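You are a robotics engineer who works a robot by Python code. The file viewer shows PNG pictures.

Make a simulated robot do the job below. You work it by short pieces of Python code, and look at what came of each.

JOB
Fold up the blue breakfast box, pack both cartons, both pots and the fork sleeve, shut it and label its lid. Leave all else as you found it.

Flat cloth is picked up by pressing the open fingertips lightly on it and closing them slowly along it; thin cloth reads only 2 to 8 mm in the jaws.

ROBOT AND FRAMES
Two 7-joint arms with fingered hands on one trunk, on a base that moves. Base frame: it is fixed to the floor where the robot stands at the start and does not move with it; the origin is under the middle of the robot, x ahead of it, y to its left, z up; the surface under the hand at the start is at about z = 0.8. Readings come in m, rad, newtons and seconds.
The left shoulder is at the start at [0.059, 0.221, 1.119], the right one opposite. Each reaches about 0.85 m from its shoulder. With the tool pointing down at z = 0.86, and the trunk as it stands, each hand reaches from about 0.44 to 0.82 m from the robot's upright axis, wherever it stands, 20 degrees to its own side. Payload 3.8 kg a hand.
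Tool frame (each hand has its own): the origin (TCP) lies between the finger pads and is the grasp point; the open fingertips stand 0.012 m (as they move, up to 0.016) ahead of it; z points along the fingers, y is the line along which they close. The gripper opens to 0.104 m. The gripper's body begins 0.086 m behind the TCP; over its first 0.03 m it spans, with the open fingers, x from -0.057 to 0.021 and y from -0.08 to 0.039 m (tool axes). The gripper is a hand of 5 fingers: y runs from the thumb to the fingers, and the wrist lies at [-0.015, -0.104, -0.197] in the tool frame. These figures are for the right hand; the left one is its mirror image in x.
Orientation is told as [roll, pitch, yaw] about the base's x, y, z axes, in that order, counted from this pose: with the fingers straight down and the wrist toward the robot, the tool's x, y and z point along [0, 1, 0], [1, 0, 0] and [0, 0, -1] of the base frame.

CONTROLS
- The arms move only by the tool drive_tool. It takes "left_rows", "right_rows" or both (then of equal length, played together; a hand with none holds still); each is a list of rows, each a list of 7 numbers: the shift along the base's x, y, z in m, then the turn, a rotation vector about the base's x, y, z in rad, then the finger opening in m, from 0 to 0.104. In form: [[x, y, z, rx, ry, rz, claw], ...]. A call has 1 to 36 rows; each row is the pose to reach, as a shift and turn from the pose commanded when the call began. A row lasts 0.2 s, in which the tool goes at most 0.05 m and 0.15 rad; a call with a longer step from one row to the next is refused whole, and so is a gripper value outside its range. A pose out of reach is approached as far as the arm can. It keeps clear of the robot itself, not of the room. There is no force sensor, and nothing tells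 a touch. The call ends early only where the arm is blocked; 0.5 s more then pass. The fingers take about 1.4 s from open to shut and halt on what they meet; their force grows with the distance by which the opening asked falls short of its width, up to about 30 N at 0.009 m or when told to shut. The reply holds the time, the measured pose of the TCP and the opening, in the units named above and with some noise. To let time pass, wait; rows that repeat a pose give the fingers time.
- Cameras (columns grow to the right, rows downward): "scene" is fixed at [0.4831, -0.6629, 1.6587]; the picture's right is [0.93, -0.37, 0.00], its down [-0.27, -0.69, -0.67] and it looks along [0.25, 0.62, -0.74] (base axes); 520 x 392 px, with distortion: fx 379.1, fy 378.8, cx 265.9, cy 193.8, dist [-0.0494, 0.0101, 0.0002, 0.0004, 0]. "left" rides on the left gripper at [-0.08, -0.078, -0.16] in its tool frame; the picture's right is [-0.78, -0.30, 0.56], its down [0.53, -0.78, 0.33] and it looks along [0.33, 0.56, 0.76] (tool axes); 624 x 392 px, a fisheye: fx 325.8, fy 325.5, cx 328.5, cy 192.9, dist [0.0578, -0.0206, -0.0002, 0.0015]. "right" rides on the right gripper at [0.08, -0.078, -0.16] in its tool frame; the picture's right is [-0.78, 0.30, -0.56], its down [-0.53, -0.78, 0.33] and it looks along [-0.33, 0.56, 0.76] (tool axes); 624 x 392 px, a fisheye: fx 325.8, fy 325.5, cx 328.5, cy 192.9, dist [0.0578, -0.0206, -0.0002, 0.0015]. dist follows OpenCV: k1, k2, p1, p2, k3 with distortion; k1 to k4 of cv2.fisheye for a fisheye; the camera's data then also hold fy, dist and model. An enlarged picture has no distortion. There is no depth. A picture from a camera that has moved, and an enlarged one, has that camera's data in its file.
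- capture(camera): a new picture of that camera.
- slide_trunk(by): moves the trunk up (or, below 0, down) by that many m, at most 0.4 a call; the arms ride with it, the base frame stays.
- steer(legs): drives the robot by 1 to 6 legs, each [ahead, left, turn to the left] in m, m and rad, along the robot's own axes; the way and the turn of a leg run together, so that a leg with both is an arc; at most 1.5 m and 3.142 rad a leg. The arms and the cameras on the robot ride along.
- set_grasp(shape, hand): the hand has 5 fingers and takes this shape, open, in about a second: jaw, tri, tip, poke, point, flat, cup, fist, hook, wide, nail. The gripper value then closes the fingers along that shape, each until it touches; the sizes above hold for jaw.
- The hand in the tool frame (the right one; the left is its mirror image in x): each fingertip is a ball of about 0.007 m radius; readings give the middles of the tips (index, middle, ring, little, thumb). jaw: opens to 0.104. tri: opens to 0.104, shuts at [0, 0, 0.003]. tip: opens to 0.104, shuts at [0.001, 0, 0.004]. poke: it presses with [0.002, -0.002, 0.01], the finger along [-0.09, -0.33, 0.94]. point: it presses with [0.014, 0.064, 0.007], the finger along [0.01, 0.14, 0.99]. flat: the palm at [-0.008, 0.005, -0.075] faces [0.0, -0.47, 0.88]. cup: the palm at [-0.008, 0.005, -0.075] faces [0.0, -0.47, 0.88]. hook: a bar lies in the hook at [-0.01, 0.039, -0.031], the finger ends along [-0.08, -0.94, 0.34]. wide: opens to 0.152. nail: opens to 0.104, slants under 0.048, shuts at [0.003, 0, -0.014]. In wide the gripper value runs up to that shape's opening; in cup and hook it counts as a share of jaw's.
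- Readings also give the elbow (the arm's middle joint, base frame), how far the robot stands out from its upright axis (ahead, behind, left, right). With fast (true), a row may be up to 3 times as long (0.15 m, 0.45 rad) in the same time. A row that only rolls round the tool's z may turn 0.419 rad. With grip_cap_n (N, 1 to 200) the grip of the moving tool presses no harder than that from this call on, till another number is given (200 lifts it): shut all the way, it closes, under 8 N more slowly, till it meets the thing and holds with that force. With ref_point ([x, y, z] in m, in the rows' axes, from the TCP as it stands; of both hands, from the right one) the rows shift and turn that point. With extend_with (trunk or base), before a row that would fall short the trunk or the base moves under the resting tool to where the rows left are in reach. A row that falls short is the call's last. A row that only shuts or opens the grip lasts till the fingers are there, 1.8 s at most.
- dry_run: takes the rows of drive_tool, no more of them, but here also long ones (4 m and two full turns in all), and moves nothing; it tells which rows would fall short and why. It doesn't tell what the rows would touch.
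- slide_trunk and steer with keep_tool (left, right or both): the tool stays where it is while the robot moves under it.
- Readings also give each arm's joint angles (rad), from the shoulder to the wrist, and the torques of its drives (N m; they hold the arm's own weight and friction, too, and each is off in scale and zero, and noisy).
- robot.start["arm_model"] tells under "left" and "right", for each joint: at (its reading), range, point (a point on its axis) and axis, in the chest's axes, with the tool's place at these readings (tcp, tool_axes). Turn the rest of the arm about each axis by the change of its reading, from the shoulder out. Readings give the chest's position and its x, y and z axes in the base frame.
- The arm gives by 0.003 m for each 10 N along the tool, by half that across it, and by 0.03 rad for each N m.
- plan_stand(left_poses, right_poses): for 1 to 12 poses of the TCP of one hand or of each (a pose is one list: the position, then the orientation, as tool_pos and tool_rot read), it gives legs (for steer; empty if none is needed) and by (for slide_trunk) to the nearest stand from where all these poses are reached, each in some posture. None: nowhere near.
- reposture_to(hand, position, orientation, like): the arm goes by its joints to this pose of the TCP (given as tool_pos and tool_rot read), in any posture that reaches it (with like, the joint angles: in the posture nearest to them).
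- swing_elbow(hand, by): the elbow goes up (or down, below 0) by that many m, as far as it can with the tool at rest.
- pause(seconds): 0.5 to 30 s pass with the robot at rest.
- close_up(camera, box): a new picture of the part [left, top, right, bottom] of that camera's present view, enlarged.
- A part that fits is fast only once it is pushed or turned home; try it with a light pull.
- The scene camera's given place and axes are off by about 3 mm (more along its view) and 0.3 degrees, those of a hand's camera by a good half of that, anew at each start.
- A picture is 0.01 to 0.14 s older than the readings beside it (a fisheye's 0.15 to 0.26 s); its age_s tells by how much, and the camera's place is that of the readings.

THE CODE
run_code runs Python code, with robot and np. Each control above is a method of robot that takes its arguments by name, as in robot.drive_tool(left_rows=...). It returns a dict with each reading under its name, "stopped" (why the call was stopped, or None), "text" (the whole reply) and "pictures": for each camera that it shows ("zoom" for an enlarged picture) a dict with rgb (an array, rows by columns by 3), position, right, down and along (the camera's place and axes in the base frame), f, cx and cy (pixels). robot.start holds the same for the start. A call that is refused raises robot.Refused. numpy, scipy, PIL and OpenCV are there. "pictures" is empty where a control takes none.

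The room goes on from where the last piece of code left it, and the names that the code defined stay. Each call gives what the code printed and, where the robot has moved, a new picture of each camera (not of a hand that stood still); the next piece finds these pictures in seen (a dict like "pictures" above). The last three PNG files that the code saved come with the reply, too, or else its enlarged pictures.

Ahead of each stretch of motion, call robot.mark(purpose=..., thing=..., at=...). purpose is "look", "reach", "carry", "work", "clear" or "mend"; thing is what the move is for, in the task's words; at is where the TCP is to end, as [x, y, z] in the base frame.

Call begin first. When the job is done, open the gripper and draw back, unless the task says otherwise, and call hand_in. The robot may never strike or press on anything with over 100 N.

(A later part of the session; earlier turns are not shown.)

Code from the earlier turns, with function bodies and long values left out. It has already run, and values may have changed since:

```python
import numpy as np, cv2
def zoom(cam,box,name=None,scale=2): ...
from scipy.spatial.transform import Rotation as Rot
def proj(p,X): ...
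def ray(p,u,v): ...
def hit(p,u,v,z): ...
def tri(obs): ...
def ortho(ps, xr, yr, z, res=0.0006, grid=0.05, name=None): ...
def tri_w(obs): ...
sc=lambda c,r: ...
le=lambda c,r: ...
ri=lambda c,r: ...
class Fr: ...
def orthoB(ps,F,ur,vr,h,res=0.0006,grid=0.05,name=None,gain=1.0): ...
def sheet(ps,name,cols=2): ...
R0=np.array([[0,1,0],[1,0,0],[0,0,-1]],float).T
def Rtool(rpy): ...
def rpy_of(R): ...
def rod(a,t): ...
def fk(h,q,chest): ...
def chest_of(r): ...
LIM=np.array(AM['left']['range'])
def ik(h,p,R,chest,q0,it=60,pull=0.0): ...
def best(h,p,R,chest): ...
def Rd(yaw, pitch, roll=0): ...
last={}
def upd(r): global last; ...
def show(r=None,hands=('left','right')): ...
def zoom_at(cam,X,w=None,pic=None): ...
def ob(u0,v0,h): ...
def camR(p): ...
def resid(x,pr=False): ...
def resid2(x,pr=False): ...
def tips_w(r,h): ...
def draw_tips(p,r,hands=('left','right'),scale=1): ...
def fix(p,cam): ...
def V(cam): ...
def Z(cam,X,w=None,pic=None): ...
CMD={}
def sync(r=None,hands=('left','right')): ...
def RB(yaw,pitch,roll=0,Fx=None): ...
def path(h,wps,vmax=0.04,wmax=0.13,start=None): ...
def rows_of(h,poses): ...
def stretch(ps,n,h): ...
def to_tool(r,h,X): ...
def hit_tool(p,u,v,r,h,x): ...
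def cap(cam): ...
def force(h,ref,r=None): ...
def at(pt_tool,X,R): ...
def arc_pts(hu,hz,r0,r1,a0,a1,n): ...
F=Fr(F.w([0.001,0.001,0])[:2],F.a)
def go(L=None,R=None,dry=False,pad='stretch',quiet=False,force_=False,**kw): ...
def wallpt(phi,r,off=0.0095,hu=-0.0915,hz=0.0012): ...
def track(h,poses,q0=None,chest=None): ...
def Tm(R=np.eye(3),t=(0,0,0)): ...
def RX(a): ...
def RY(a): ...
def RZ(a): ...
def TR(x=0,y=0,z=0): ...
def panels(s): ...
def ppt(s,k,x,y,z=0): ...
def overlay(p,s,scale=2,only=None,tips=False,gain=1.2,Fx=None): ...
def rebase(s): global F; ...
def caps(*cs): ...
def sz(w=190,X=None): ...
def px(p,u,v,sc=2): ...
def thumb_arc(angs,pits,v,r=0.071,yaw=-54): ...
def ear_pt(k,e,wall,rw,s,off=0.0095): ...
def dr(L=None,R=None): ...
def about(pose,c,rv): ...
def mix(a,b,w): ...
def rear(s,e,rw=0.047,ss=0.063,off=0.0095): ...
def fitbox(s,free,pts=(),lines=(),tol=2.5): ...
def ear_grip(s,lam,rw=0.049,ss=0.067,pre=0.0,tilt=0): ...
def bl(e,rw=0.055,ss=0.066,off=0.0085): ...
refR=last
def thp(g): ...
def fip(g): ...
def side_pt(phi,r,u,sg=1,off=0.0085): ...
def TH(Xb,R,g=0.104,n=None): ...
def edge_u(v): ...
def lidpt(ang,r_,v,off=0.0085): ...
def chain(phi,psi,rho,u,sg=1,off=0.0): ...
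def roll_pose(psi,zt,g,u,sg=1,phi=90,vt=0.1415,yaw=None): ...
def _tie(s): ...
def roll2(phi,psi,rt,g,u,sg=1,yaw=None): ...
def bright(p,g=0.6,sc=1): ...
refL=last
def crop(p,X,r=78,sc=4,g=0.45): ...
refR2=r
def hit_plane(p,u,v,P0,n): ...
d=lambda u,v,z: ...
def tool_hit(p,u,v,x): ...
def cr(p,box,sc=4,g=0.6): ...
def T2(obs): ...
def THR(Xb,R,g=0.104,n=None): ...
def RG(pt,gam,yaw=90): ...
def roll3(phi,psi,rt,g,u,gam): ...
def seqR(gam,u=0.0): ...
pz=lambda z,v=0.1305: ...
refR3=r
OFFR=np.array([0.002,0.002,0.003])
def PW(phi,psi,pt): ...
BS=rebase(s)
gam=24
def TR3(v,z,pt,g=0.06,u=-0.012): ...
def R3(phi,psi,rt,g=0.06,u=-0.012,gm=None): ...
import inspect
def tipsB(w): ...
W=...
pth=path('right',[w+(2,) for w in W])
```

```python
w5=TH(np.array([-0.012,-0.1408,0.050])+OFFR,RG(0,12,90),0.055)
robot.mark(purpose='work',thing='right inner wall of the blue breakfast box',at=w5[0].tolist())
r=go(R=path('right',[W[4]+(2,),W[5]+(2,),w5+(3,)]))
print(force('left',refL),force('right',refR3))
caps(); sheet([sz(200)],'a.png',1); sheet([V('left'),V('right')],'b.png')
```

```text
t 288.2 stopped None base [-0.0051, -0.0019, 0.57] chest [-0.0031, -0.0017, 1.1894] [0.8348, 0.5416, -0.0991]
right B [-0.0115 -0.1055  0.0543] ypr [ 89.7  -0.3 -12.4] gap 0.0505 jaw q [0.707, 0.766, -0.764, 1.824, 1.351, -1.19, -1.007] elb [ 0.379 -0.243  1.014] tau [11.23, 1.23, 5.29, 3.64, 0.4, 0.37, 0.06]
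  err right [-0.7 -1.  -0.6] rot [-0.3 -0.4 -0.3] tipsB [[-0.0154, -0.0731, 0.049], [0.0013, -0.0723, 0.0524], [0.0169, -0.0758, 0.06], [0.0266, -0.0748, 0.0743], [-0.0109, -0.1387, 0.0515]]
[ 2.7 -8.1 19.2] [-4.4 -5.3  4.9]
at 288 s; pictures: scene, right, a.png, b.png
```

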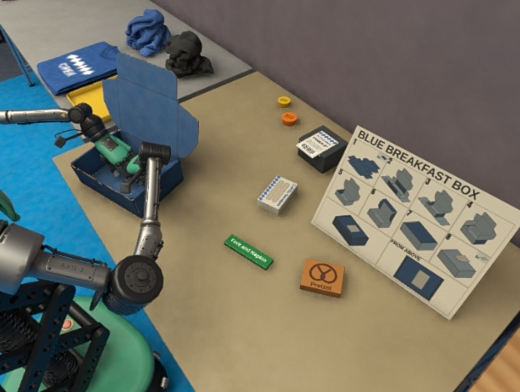

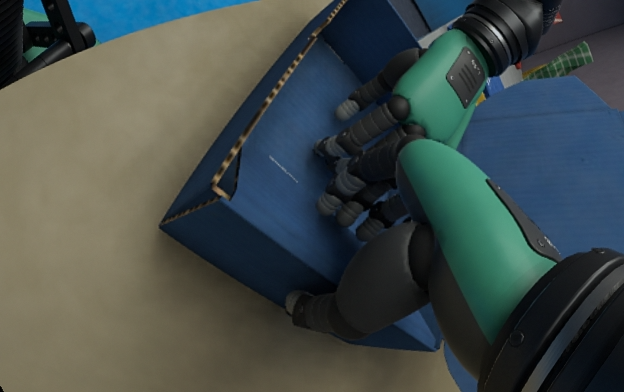

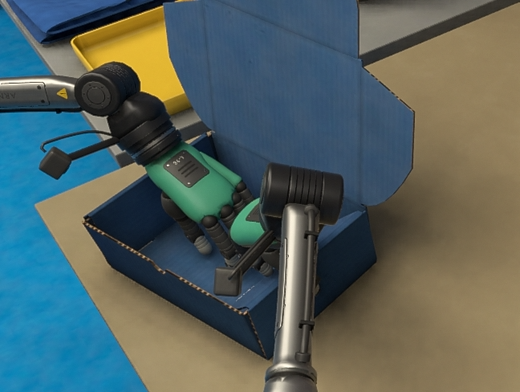

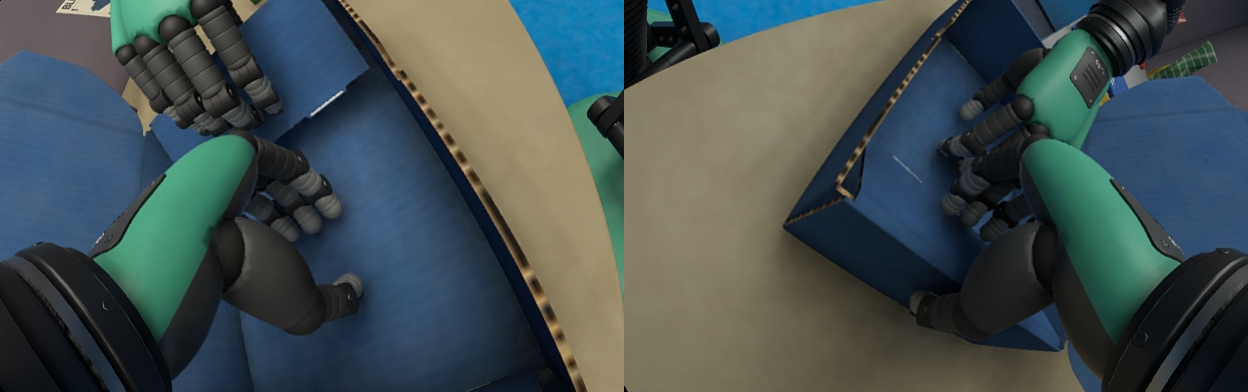

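```python
print(LIM if not isinstance(LIM,dict) else LIM['right'])
def PR(u,z,g,gm,n=2): return TH(np.array([u,-0.1425,z])+OFFR,RG(0,gm,90),g,n)
Wd=[PR(-0.005,0.042,0.044,10),PR(0.002,0.035,0.033,7),PR(0.009,0.028,0.022,4),PR(0.016,0.020,0.013,2)]
pth=path('right',Wd)
go(R=pth,dry=True)
```

```text
[[-1.15192  2.96706]
 [-0.40143  2.56563]
 [-2.56563  2.56563]
 [ 0.03491  2.51327]
 [-2.86234  2.86234]
 [-2.00713  2.00713]
 [-3.00197  3.00197]]
dry 8 rows: every row is in reach
at 288 s; pictures: scene
```

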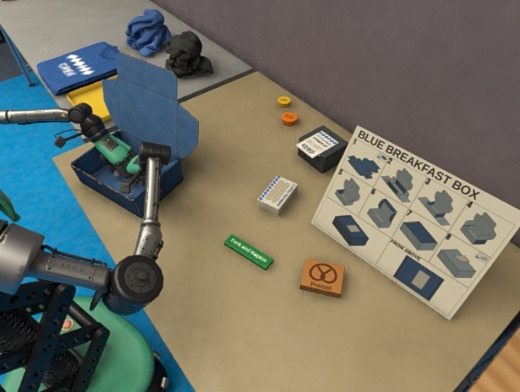

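```python
robot.mark(purpose='work',thing='right inner wall of the blue breakfast box',at=Wd[-1][0].tolist())
r=go(R=pth,grip_cap_n=20)
print(force('left',refL),force('right',refR3))
caps(); sheet([sz(200)],'a.png',1); sheet([V('left'),V('right')],'b.png')
```

```text
t 290.4 stopped None base [-0.0052, -0.0019, 0.57] chest [-0.0035, -0.0016, 1.1878] [0.8348, 0.5418, -0.0983]
right B [ 0.0145 -0.1242  0.0253] ypr [90.4  0.2 -2.2] gap 0.0303 jaw q [0.81, 0.641, -0.789, 1.491, 1.468, -1.332, -1.141] elb [ 0.388 -0.199  1.014] tau [13.83, 4.27, 6.6, 1.11, -0.93, 0.4, -0.21]
  err right [-3.   3.   0.3] rot [ 0.2 -0.2  0.4] tipsB [[0.0086, -0.1013, 0.0215], [0.0258, -0.1013, 0.0221], [0.0418, -0.1016, 0.0258], [0.0557, -0.1037, 0.0388], [0.0146, -0.1394, 0.0236]]
[ 4.1 -9.5 17.9] [-6.9  1.6  3.9]
at 291 s; pictures: scene, right, a.png, b.png
```

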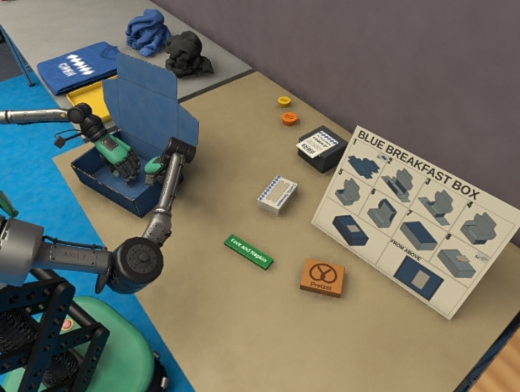

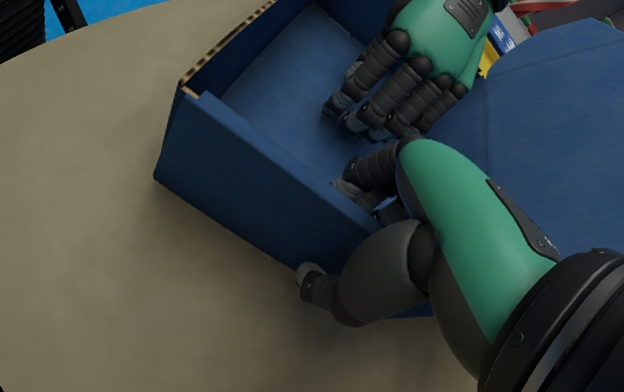

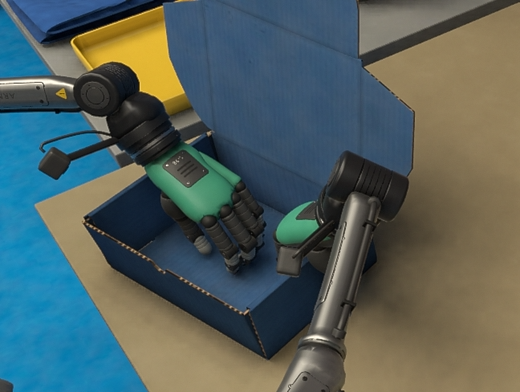

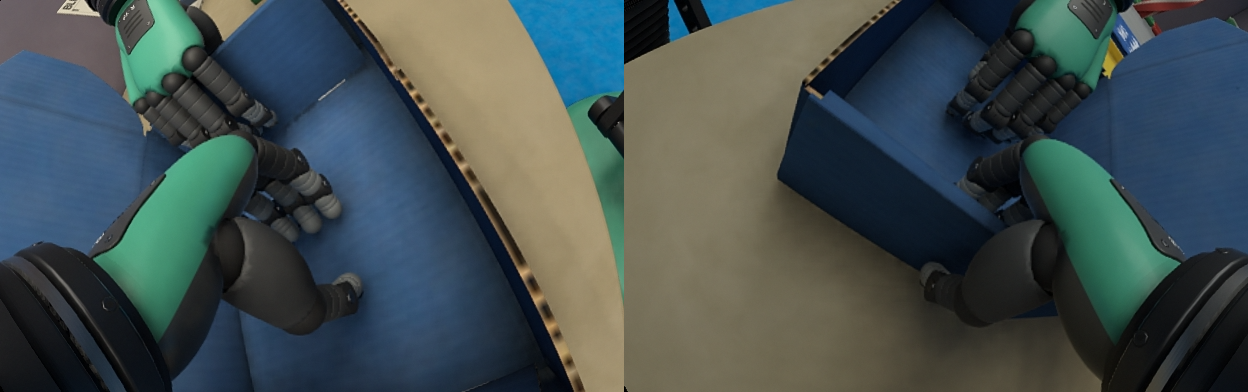

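```python
p,R,g=CMD['right']
r=go(R=[(p,R,0.0)]*1,grip_cap_n=200)
print(force('left',refL),force('right',refR3))
caps(); 
z1=Z('left',F.w([-0.05,-0.12,0.01]),w=130)
sheet([V('left'),V('right')],'b.png'); sheet([z1],'a.png',1)
```

```text
t 291.2 stopped None base [-0.0051, -0.0019, 0.57] chest [-0.0033, -0.0016, 1.1877] [0.8348, 0.5417, -0.0983]
right B [ 0.0146 -0.1245  0.0252] ypr [90.5  0.2 -2.3] gap 0.0282 jaw q [0.81, 0.642, -0.787, 1.491, 1.47, -1.332, -1.141] elb [ 0.388 -0.199  1.014] tau [14.6, 3.59, 6.15, 0.73, -0.9, 0.38, -0.2]
  err right [-2.9  2.7  0.2] rot [ 0.2 -0.3  0.5] tipsB [[0.0087, -0.1025, 0.0211], [0.0258, -0.1017, 0.0221], [0.0429, -0.1032, 0.0268], [0.0574, -0.1049, 0.0389], [0.0134, -0.1383, 0.0236]]
[ 3.8 -9.3 18. ] [-7.   1.1  3.8]
at 291 s; pictures: scene, b.png, a.png
```

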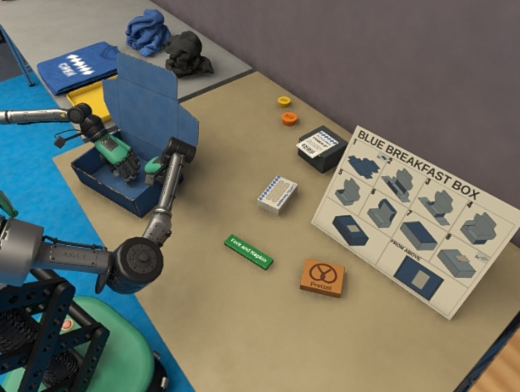

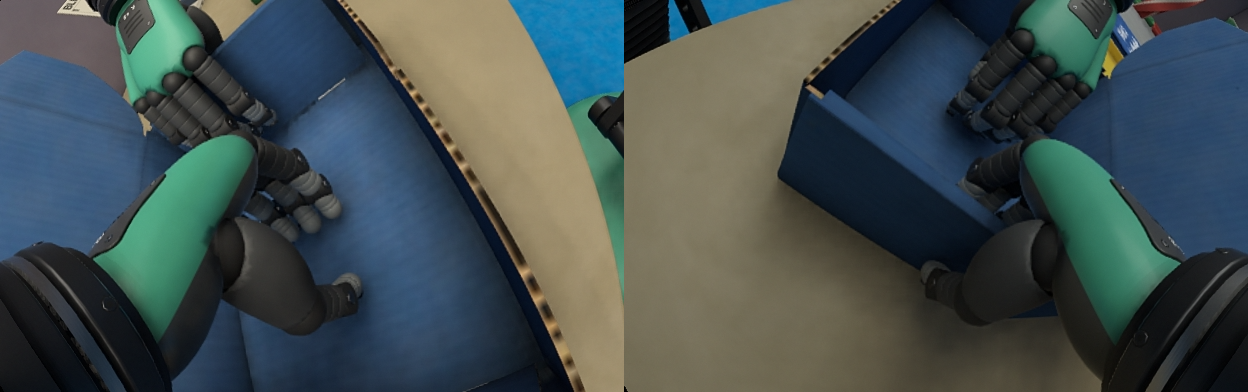

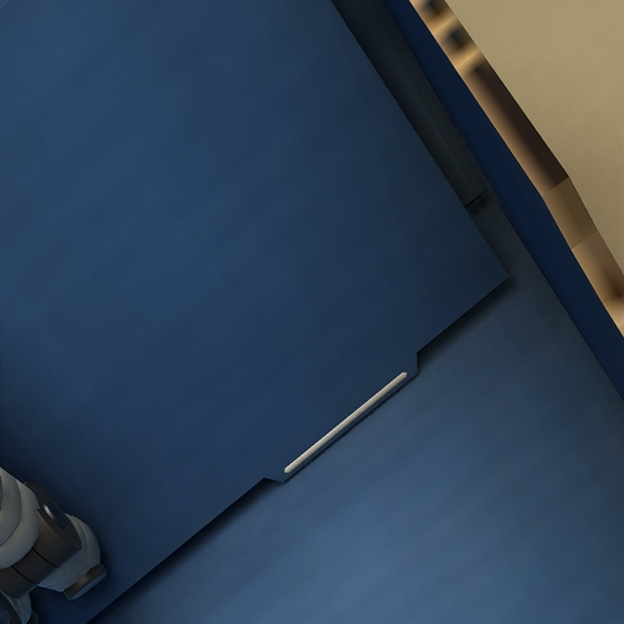

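```python
for uv in [(285,482),(419,373)]:
    print('tab',F.b(hit(z1,uv[0],uv[1],0.8025)).round(4))
print('corner z=.006',F.b(hit(z1,509,279,0.806)).round(4))
print('box corner',F.b(hit(z1,488,195,0.8025)).round(4))
z2=Z('right',F.w([-0.07,-0.13,0.05]),w=200)
s=dict(BS); s.update(or_=90,sr=80,ir=88,ebr=88)
sheet([overlay(z2,s,scale=1,gain=1.6),overlay(z1,s,scale=1,gain=1.4)],'a.png')
sheet([overlay(V('right'),s,scale=2,gain=1.6)],'b.png',1)
```

```text
tab [-0.0306 -0.1018  0.0025]
tab [-0.0615 -0.1016  0.0025]
corner z=.006 [-0.0828 -0.1014  0.006 ]
box corner [-0.0873 -0.1277  0.0025]
at 291 s; pictures: a.png, b.png
```

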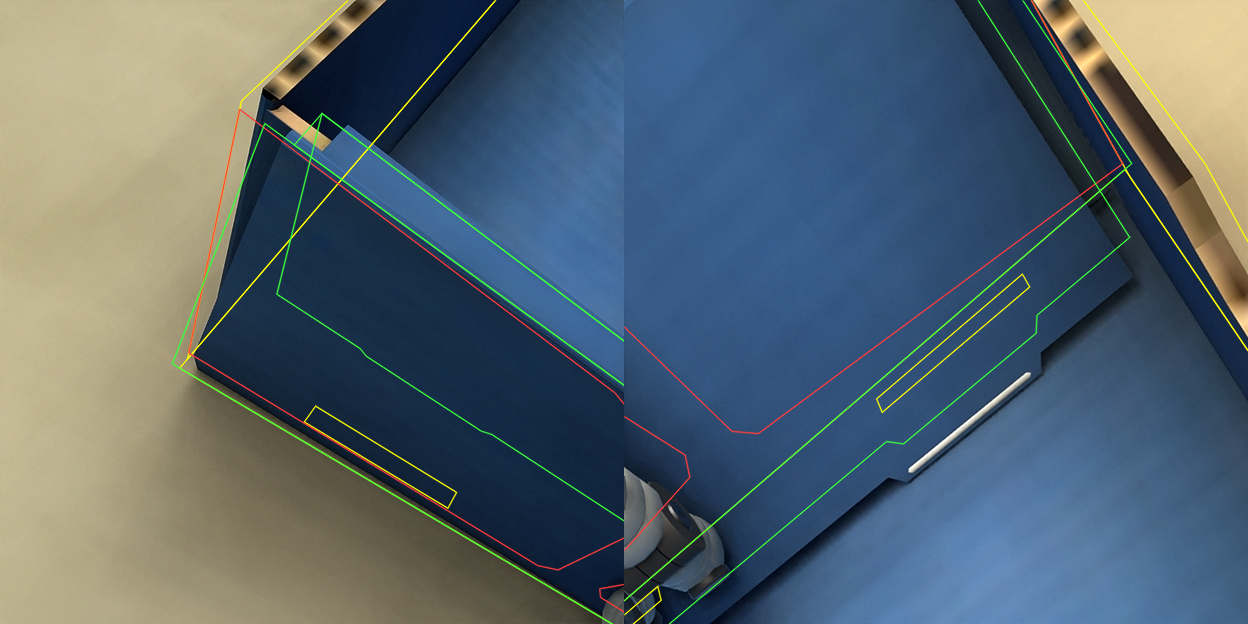

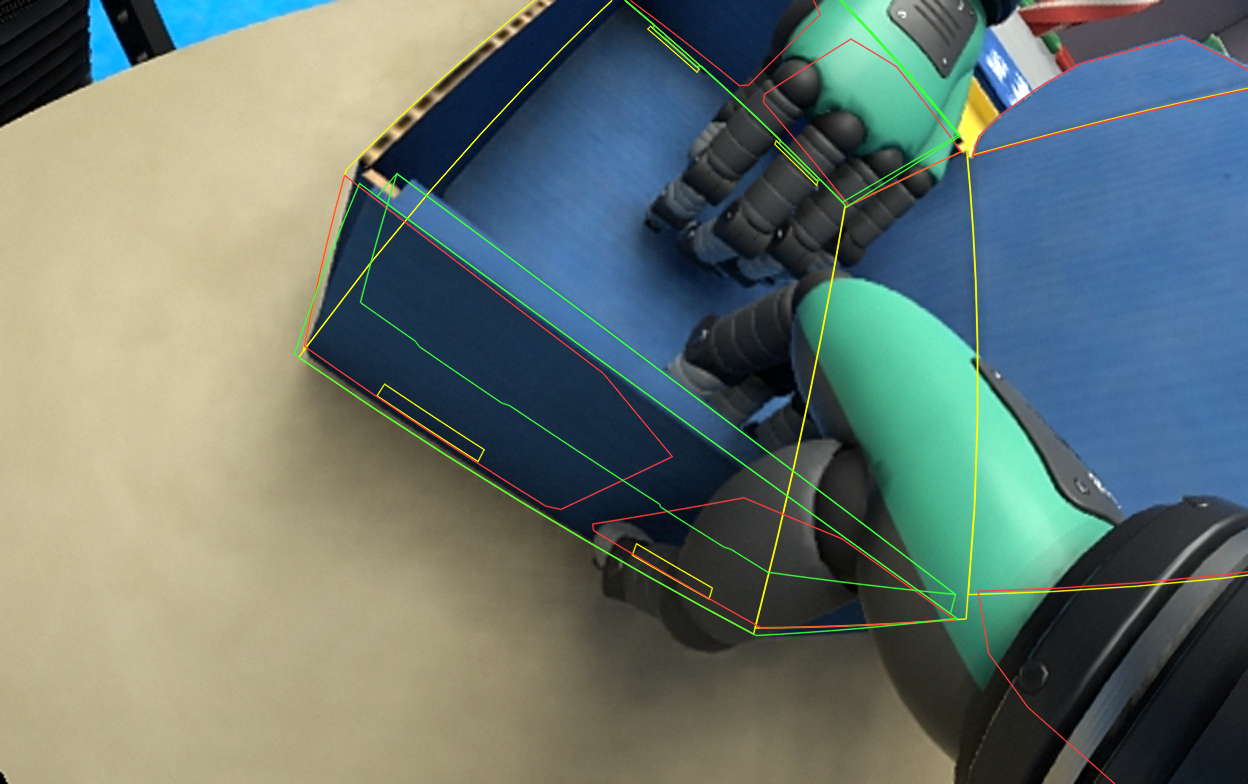

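```python
p,R,g=CMD['right']
p2=p+F.R@np.array([0,-0.001,-0.0065])
robot.mark(purpose='work',thing='right inner wall of the blue breakfast box',at=p2.tolist())
r=go(R=[(p,R,0.032),(p2,R,0.032),(p2,R,0.032),(p2,R,0.0)])
print(force('left',refL),force('right',refR3))
caps(); 
z1=Z('left',F.w([-0.05,-0.12,0.01]),w=130)
sheet([V('left'),V('right')],'b.png'); sheet([z1],'a.png',1)
```

```text
t 294.3 stopped None base [-0.005, -0.0021, 0.568] chest [-0.0018, -0.0026, 1.1897] [0.835, 0.5412, -0.0995]
right B [ 0.0167 -0.1322  0.0137] ypr [89.9 -0.4 -2.1] gap 0.0192 jaw q [0.799, 0.642, -0.791, 1.47, 1.459, -1.319, -1.159] elb [ 0.386 -0.201  1.012] tau [15.53, -1.21, 5.91, 6.16, 1.37, 0.57, 0.06]
  err right [-0.8 -4.  -4.8] rot [-0.4 -0.1 -0.1] tipsB [[0.0107, -0.1155, 0.0112], [0.0277, -0.115, 0.0131], [0.0436, -0.1154, 0.0154], [0.059, -0.1127, 0.0279], [0.017, -0.1352, 0.0149]]
[ 1.7 -6.2 20.2] [-2.9 -6.9 -2.3]
at 294 s; pictures: scene, right, b.png, a.png
```

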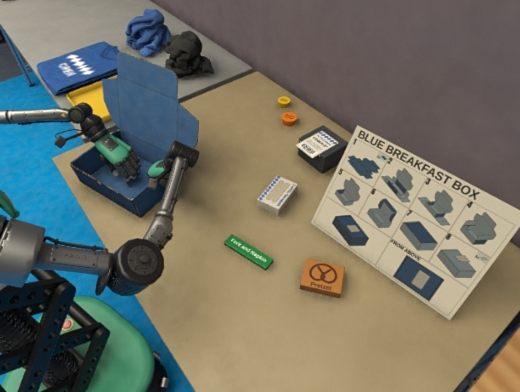

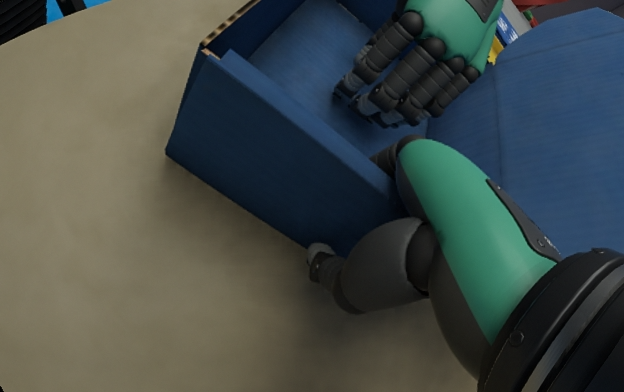

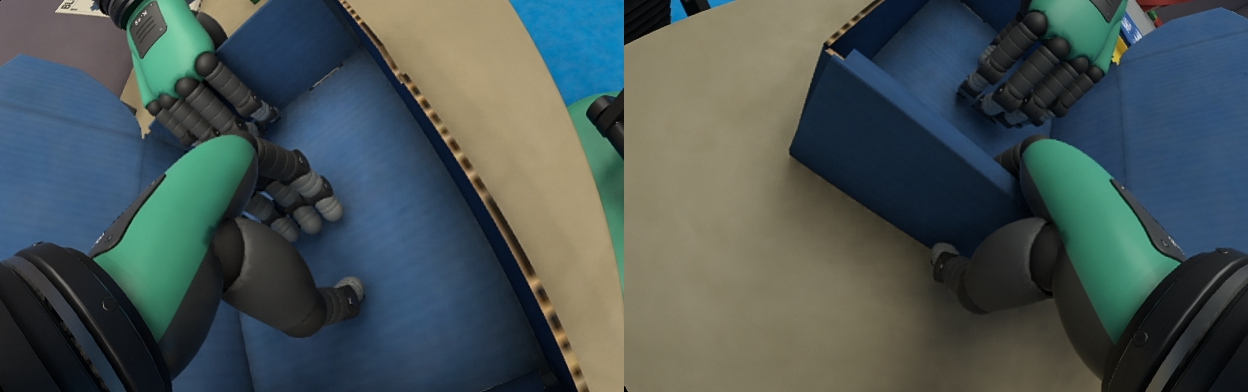

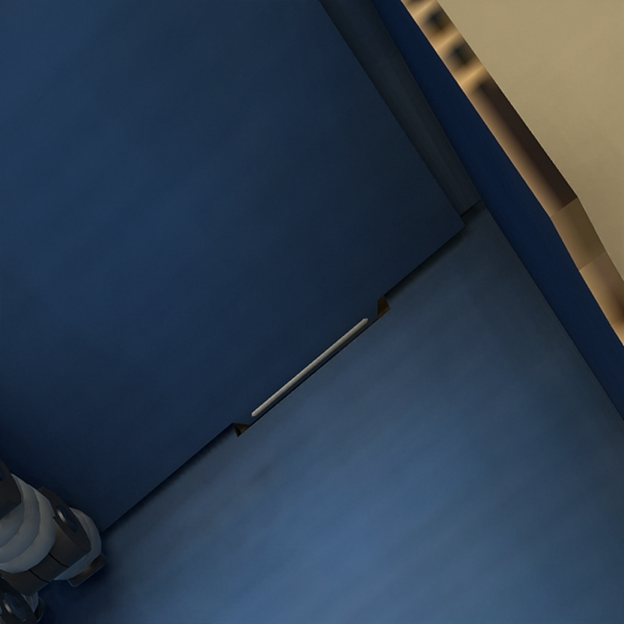

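```python
for nm,ref in (('refR',refR),('refR2',refR2),('refR3',refR3),('refL',refL)):
    print(nm); show(ref)
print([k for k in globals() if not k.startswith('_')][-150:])
zr=Z('right',F.w([-0.07,-0.13,0.085]),w=110)
zl=Z('left',F.w([-0.06,-0.125,0.075]),w=110)
sheet([bright(zr,1.5),bright(zl,1.5)],'a.png')
```

```text
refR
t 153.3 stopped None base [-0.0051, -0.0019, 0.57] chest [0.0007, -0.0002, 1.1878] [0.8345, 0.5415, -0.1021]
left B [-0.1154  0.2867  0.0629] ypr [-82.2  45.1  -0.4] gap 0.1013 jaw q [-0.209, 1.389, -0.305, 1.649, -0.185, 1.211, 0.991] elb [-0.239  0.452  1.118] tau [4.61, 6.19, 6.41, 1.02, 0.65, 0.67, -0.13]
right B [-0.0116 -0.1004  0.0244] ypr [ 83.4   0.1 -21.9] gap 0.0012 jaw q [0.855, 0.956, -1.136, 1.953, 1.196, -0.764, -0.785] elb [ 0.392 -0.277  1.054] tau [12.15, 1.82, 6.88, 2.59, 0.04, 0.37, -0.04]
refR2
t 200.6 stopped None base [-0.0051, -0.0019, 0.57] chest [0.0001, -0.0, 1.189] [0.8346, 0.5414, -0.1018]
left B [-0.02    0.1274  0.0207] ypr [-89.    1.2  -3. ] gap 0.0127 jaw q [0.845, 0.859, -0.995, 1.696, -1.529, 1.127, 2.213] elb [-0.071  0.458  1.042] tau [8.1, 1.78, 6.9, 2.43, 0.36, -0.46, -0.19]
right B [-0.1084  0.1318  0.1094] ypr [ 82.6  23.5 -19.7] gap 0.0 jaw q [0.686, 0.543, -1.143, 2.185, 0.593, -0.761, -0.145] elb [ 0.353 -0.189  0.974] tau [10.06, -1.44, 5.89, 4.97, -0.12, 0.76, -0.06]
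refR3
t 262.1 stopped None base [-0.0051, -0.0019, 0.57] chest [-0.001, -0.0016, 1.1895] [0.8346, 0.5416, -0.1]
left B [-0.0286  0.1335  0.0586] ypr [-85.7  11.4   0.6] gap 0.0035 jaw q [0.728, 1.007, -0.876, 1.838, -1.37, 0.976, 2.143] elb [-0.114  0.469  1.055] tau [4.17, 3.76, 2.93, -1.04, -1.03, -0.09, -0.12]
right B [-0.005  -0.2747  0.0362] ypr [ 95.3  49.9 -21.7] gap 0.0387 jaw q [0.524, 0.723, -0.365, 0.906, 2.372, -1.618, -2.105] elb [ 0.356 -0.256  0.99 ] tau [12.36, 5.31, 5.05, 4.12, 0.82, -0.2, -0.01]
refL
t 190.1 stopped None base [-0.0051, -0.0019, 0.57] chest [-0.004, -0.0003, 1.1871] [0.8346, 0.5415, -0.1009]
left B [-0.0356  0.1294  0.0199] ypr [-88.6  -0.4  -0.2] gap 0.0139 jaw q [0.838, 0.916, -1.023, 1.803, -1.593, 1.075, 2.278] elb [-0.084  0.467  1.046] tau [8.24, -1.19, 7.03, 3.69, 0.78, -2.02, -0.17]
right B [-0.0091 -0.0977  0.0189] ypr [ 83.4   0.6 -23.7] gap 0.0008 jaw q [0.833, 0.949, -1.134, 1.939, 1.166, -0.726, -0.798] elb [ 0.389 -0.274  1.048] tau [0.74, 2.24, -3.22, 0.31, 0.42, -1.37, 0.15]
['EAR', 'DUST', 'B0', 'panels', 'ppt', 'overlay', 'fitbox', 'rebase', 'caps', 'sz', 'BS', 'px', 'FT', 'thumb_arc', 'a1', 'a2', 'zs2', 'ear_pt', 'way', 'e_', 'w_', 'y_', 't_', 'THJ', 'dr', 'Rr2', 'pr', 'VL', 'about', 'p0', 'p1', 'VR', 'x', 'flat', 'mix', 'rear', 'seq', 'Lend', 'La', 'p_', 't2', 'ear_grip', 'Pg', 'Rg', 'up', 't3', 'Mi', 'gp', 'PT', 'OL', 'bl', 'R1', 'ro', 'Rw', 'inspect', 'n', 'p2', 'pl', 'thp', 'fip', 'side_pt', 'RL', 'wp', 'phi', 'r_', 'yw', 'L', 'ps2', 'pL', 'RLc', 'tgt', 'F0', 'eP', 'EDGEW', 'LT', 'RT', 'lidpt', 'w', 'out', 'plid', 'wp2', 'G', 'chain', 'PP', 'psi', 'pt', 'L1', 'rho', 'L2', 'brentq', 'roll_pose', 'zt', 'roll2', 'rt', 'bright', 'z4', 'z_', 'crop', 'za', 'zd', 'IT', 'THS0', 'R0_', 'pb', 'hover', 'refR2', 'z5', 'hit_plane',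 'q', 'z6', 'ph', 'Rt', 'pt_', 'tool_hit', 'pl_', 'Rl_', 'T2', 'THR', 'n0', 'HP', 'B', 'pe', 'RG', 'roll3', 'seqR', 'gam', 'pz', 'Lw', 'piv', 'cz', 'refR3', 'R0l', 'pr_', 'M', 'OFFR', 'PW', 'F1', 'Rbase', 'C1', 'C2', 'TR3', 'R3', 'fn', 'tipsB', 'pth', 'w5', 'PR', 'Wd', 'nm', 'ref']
at 294 s; pictures: a.png
```

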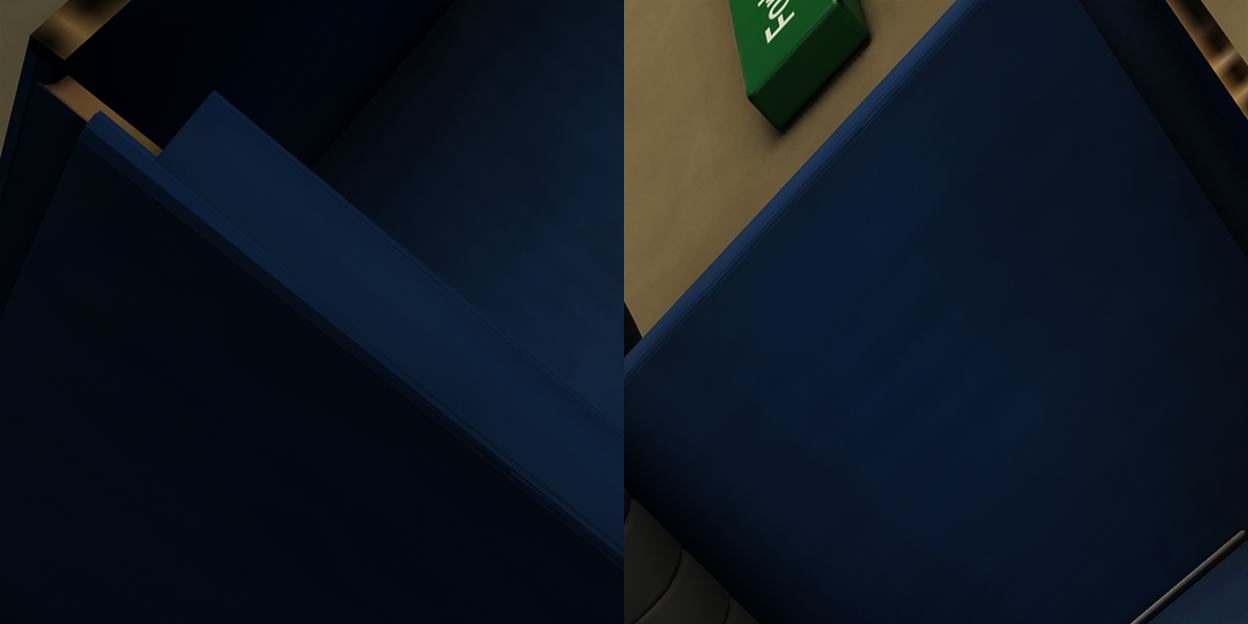

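```python
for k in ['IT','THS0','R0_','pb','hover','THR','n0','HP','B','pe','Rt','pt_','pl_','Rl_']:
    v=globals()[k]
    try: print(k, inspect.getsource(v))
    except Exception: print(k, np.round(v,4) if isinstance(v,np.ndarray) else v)
for k in ['R0_','Rt','Rl_']:
    R=globals()[k]
    try: print(k,(Rot.from_matrix(F.R.T@R@R0.T).as_euler('ZYX',degrees=True)*[1,-1,1]).round(1))
    except Exception as e: print(e)
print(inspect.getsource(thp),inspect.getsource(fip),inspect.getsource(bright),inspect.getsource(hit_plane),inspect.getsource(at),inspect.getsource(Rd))
zl=Z('left',F.w([-0.075,-0.125,0.075]),w=120)
sheet([bright(zr,0.6),bright(zl,0.6)],'a.png')
```

```text
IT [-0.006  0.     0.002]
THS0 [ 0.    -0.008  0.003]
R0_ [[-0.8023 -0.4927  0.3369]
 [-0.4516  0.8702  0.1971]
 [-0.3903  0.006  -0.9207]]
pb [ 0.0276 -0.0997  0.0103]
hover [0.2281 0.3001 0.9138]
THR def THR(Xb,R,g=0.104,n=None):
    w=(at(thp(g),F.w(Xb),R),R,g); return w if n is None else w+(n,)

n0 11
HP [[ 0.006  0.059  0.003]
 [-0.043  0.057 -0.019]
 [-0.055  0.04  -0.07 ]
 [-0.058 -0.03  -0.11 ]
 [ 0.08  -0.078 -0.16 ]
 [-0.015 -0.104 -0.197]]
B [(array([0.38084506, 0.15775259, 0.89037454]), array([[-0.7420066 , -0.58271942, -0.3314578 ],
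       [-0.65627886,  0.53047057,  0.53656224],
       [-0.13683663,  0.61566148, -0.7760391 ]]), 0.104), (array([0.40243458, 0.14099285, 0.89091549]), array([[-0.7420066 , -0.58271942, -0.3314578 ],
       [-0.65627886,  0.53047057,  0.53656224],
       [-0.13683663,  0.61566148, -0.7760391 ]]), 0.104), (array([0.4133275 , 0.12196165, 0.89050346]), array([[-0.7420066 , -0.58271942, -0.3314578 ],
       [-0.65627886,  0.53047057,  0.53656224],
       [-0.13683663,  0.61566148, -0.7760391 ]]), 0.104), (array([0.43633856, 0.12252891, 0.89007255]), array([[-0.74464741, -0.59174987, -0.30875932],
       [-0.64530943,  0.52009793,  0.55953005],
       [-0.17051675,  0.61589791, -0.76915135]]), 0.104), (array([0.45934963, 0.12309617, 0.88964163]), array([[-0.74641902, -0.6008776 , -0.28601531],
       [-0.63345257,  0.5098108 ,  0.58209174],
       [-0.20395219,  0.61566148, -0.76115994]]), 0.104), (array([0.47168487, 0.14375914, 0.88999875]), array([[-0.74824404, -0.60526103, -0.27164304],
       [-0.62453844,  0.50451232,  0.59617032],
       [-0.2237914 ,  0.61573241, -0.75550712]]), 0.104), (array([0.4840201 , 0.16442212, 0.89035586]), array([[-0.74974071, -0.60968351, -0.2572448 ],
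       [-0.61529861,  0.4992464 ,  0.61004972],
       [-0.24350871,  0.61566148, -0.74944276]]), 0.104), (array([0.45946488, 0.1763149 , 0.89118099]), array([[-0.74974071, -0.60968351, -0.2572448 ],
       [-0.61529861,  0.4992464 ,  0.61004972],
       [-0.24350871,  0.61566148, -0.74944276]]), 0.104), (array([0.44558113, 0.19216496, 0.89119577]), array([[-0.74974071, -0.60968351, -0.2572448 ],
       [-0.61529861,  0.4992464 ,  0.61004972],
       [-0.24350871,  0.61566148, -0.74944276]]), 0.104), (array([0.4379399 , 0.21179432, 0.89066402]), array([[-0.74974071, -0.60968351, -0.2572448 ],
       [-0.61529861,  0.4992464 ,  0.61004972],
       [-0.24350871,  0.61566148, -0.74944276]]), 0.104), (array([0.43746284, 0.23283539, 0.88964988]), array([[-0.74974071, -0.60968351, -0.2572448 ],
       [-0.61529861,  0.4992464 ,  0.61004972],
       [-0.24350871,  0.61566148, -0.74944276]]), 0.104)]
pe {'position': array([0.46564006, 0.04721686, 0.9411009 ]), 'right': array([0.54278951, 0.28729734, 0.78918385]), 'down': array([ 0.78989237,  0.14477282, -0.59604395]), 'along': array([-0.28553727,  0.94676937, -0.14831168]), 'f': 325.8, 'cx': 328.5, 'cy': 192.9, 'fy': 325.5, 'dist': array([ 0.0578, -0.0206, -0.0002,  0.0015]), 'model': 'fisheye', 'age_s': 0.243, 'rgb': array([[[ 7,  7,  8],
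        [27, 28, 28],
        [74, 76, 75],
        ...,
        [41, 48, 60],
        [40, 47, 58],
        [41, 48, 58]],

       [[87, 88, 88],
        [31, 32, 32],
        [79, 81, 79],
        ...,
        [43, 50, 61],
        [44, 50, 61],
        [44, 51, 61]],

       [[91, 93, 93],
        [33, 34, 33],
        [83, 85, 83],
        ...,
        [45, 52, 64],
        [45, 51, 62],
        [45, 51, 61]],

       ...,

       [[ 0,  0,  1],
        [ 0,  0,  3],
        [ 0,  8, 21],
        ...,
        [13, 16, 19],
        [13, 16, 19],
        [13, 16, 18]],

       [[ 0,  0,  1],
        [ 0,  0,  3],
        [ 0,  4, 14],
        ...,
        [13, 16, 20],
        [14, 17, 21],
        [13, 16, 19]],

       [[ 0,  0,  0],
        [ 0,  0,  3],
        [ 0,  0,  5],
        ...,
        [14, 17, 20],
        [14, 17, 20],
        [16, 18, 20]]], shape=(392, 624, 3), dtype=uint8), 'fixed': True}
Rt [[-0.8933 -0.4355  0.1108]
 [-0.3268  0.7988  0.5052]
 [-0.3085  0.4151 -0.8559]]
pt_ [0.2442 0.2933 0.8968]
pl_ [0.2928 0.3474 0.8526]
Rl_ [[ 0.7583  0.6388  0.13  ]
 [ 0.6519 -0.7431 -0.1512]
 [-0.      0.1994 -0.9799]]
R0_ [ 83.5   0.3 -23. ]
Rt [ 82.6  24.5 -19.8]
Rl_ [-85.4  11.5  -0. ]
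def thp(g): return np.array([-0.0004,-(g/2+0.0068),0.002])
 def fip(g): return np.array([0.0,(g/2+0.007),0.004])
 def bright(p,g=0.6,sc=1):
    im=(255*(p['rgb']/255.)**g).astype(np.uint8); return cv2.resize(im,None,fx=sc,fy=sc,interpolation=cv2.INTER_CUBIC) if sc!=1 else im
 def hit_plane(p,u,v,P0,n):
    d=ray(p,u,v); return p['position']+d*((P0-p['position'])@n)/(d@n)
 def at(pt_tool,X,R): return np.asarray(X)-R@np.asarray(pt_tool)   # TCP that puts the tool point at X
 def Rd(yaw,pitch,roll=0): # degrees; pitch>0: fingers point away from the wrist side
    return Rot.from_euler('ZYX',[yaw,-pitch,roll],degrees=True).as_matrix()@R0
at 294 s; pictures: a.png
```

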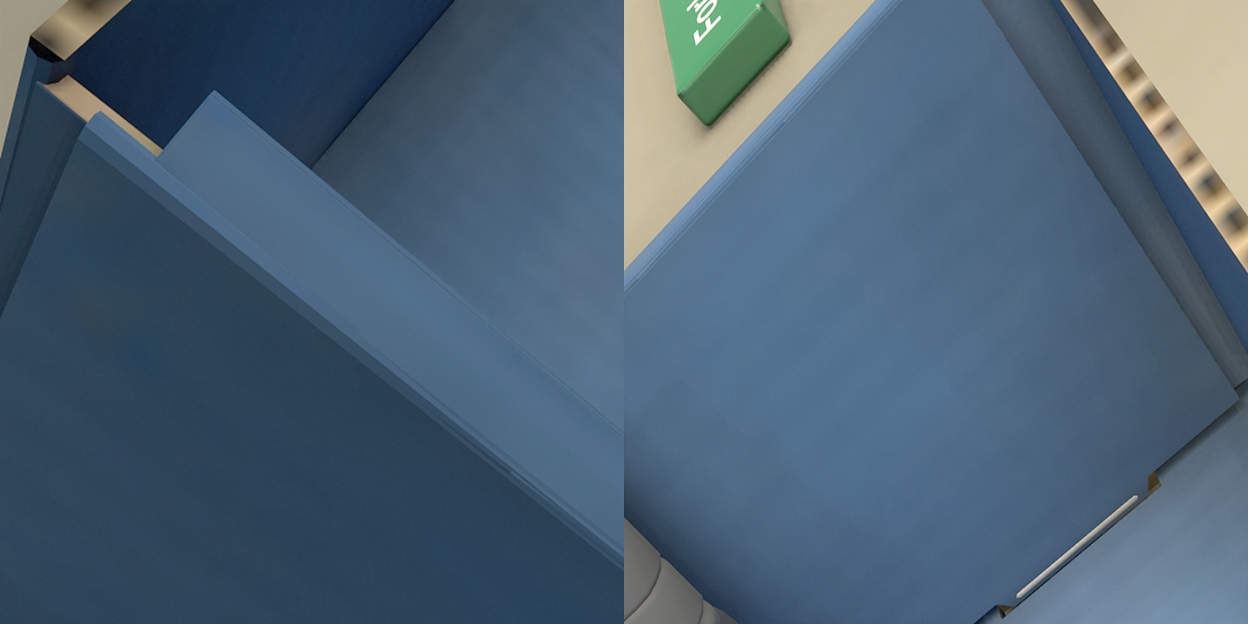

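```python
def plane_of(p,a,b):
    n=np.cross(ray(p,*a),ray(p,*b)); return p['position'],n/np.linalg.norm(n)
for nm,(a,b) in (('sil',((0,265),(265,0))),('low',((0,288),(278,0)))):
    P0,n=plane_of(zl,a,b)
    print(nm,[F.b(hit_plane(zr,*uv,P0,n)).round(4).tolist() for uv in ((214,92),(420,261),(624,430))])
def RGL(pt,gm,yaw=-89): return RB(yaw,pt)@Rot.from_euler('y',gm,degrees=True).as_matrix()
Rp=RGL(20,18)
Tl=(tips_w(last,'left')-np.array(last['left_tool_pos']))@Rtool(last['left_tool_rot']); print(Tl.round(4))
def idxL(g): return np.array([-0.006,g/2+0.007,0.004])
g=0.016
pp=at(idxL(g),F.w([-0.06,-0.123,0.0956]),Rp)
for nm,t in (('wrist',[0.015,-0.104,-0.197]),('cam',[-0.08,-0.078,-0.16]),('thumb',thp(g)),('little',[0.043,0.017,-0.012]),('body',[0.058,0.03,-0.07]),('body2',[0.058,-0.03,-0.11])): print(nm,F.b(pp+Rp@np.array(t)).round(3))
print(F.b(CMD['left'][0]))
pl=path('left',[(F.w([-0.02,0.01,0.07]),RGL(5,5),0.03,2),(at(idxL(g),F.w([-0.05,-0.07,0.118]),Rp),RGL(15,14),0.02,3),(pp+[0,0,0.012],Rp,g,2)])
go(L=pl,dry=True); m,em,o=track('left',pl); print(m,em,o[-1][0].round(2))
```

```text
sil [[-0.0843, -0.1214, 0.0865], [-0.068, -0.1217, 0.0869], [-0.0502, -0.1222, 0.0874]]
low [[-0.0844, -0.1207, 0.0858], [-0.068, -0.1208, 0.086], [-0.0499, -0.121, 0.0862]]
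[[-0.0059  0.0272  0.0032]
 [ 0.0102  0.0271  0.0027]
 [ 0.0276  0.0289  0.0004]
 [ 0.0424  0.0299 -0.012 ]
 [ 0.0001 -0.0265  0.0023]]
wrist [-0.105  0.056  0.241]
cam [-0.183  0.008  0.189]
thumb [-0.056 -0.094  0.089]
little [-0.018 -0.114  0.125]
body [-0.022 -0.106  0.185]
body2 [-0.036 -0.036  0.201]
[-0.00899052  0.03106457  0.        ]
dry 7 rows: every row is in reach
0.31287114461244947 3.1364858625893195e-07 [ 0.69  0.45 -0.95  1.98 -2.25  0.86  2.67]
at 294 s; pictures: scene
```

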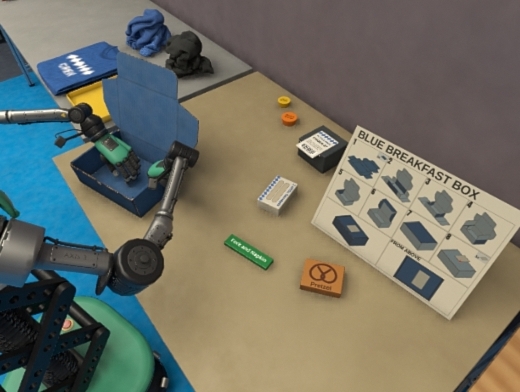

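```python
pr0=F.w([0.0167,-0.1305,0.0125])
robot.mark(purpose='reach',thing='top of the right side wall of the blue breakfast box',at=(pp+[0,0,0.012]).tolist())
r=go(L=pl,R=[(pr0,CMD['right'][1],0.0)],pad='hold',grip_cap_n=14)
refL4=r
caps()
zr=Z('right',F.w([-0.065,-0.125,0.09]),w=130)
zl=Z('left',F.w([-0.06,-0.125,0.075]),w=160)
sheet([bright(zr,0.6),bright(zl,0.6)],'a.png')
```

```text
t 296.9 stopped None base [-0.0051, -0.0019, 0.57] chest [-0.0025, -0.0002, 1.1885] [0.8346, 0.5415, -0.1008]
left B [-0.0558 -0.1044  0.1033] ypr [-88.7  20.2  17.9] gap 0.0157 jaw q [0.82, 0.531, -1.107, 1.986, -2.246, 0.754, 2.796] elb [0.001 0.409 0.992] tau [8.43, -1.66, 6.33, 4.03, 0.01, -1.29, -0.18]
right B [ 0.0175 -0.1306  0.0141] ypr [90. -0. -2.] gap 0.0159 jaw q [0.801, 0.639, -0.789, 1.464, 1.466, -1.321, -1.164] elb [ 0.386 -0.2    1.009] tau [10.52, 1.53, 2.93, 2.03, -0.22, -0.07, -0.1]
  err left [-0.   2.5 -4.5] rot [-0.2  0.1  0.3] tipsB [[-0.0604, -0.1207, 0.1031], [-0.0441, -0.1185, 0.1074], [-0.0304, -0.1144, 0.1164], [-0.0178, -0.1106, 0.1324], [-0.0549, -0.0908, 0.0954]]
  err right [ 0.8 -0.1  1.6] rot [ 0. -0.  0.] tipsB [[0.0117, -0.1152, 0.0109], [0.0285, -0.1141, 0.0121], [0.0443, -0.1138, 0.0158], [0.0589, -0.112, 0.0286], [0.0172, -0.1329, 0.0134]]
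at 297 s; pictures: scene, right, left, a.png
```

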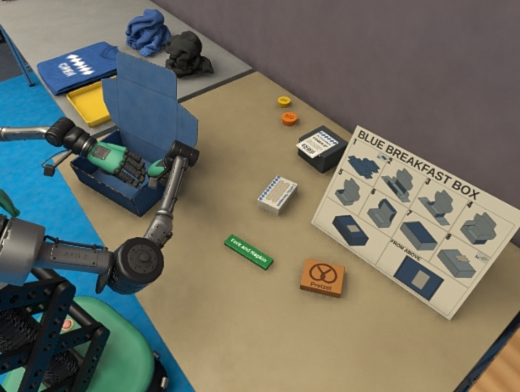

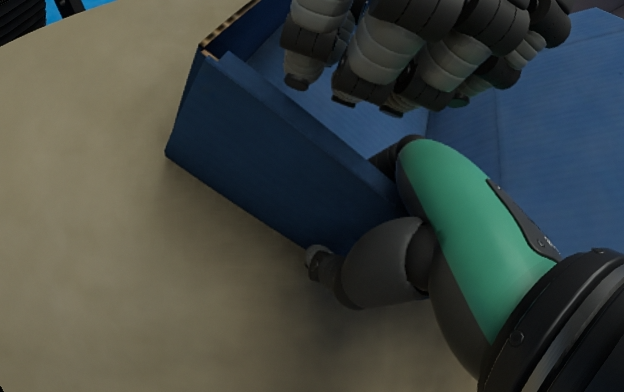

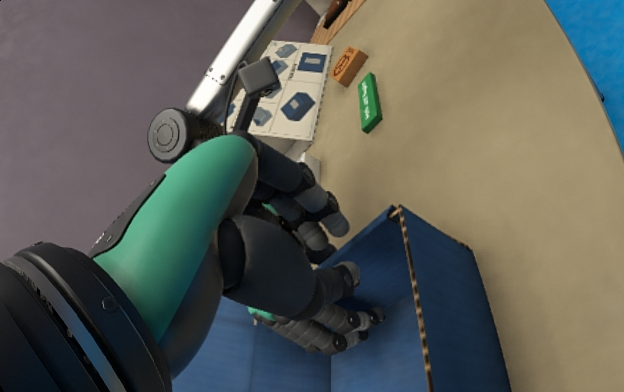

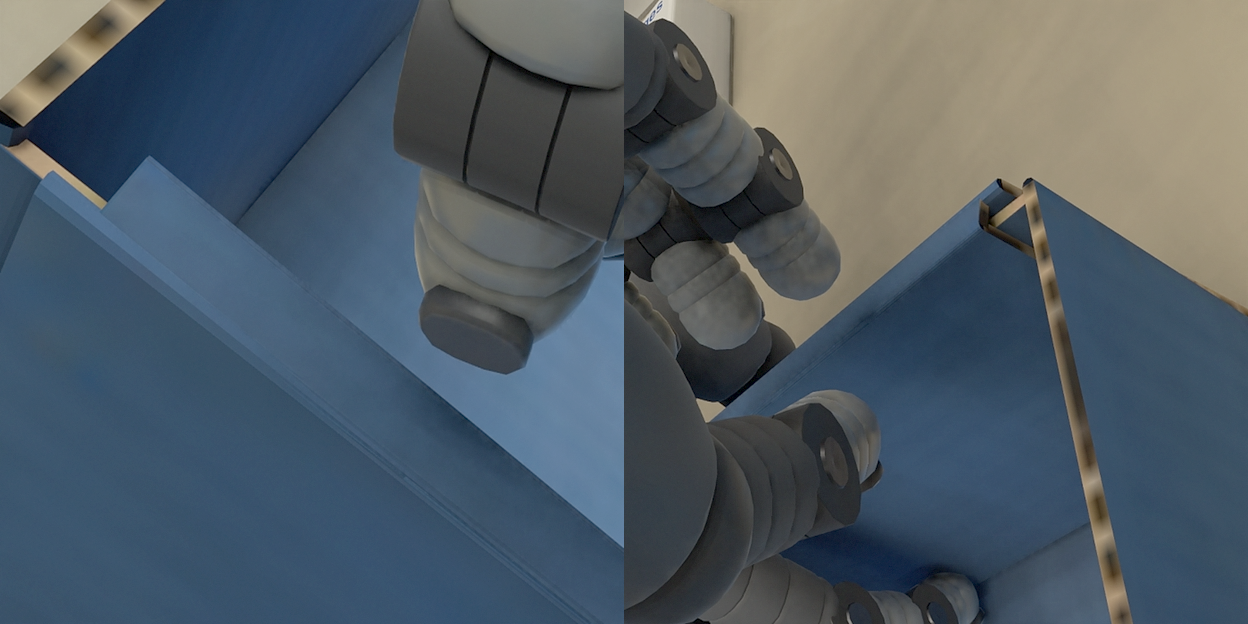

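```python
print('ridge corner',tri([(zr,149,157),(zl,356,212)]), T2([(zr,149,157),(zl,356,212)]))
print('outer corner',T2([(zr,50,174),(zl,374,180)]))
print('index',T2([(zr,497,268),(zl,180,263)]))
Xi=tips_w(last,'left')[0]; print(F.b(Xi),proj(zr,Xi[None]),proj(zl,Xi[None]))
P0,n=plane_of(zl,(96,415),(372,180))
print([F.b(hit_plane(zr,*uv,P0,n)).round(4).tolist() for uv in ((149,157),(390,355),(624,548))])
print([F.b(hit_plane(zr,*uv,P0,n)).round(4).tolist() for uv in ((50,174),(330,395),(600,610))])
```

```text
ridge corner (array([0.39733326, 0.10850629, 0.88682922]), array([0.002, 0.002])) [-0.0848 -0.1209  0.0868]
outer corner [-0.0886 -0.1264  0.0849]
index [-0.0594 -0.1219  0.1021]
[-0.06041142 -0.12067689  0.10305973] [[489.85785588 241.22597822]] [[175.70305986 265.57121836]]
[[-0.0827, -0.1219, 0.089], [-0.0608, -0.1218, 0.089], [-0.0359, -0.1217, 0.0889]]
[[-0.0873, -0.1262, 0.0855], [-0.0627, -0.126, 0.0855], [-0.0343, -0.1259, 0.0855]]
at 297 s; pictures: none, as the robot has not moved
```

```python
pc=CMD['left'][0].copy()
rows=[(pc+F.R@np.array([0,0.0012,dz]),Rp,0.016) for dz in (-0.010,-0.018,-0.025,-0.031,-0.035)]
robot.mark(purpose='work',thing='top of the right inner wall of the blue breakfast box',at=(pc+[0,0,-0.014]).tolist())
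r=go(L=rows+[rows[-1]]*10,grip_cap_n=200)
print(force('left',refL4),force('right',refL4))
caps()
zr=Z('right',F.w([-0.065,-0.125,0.09]),w=130)
zl=Z('left',F.w([-0.06,-0.125,0.05]),w=200)
sheet([bright(zr,0.6),bright(zl,0.6)],'a.png')
```

```text
t 300.4 stopped None base [-0.0051, -0.0019, 0.57] chest [-0.0044, -0.0003, 1.1908] [0.8349, 0.5416, -0.0982]
left B [-0.0553 -0.1075  0.0897] ypr [-89.   22.2  18.7] gap 0.0149 jaw q [0.726, 0.511, -1.061, 1.957, -2.253, 0.705, 2.705] elb [-0.012  0.398  0.978] tau [-0.73, 4.42, -5.14, -5.24, -0.46, 5.04, -0.46]
  err left [ 0.6 -1.8 16.9] rot [-2.2 -0.7  0.3] tipsB [[-0.0596, -0.1253, 0.0908], [-0.0434, -0.1189, 0.0948], [-0.03, -0.117, 0.1035], [-0.0176, -0.1127, 0.1195], [-0.0542, -0.0942, 0.0813]]
[ 2.6 -2.9 28.1] [ 1.8  0.7 -1.7]
at 300 s; pictures: scene, left, a.png
```

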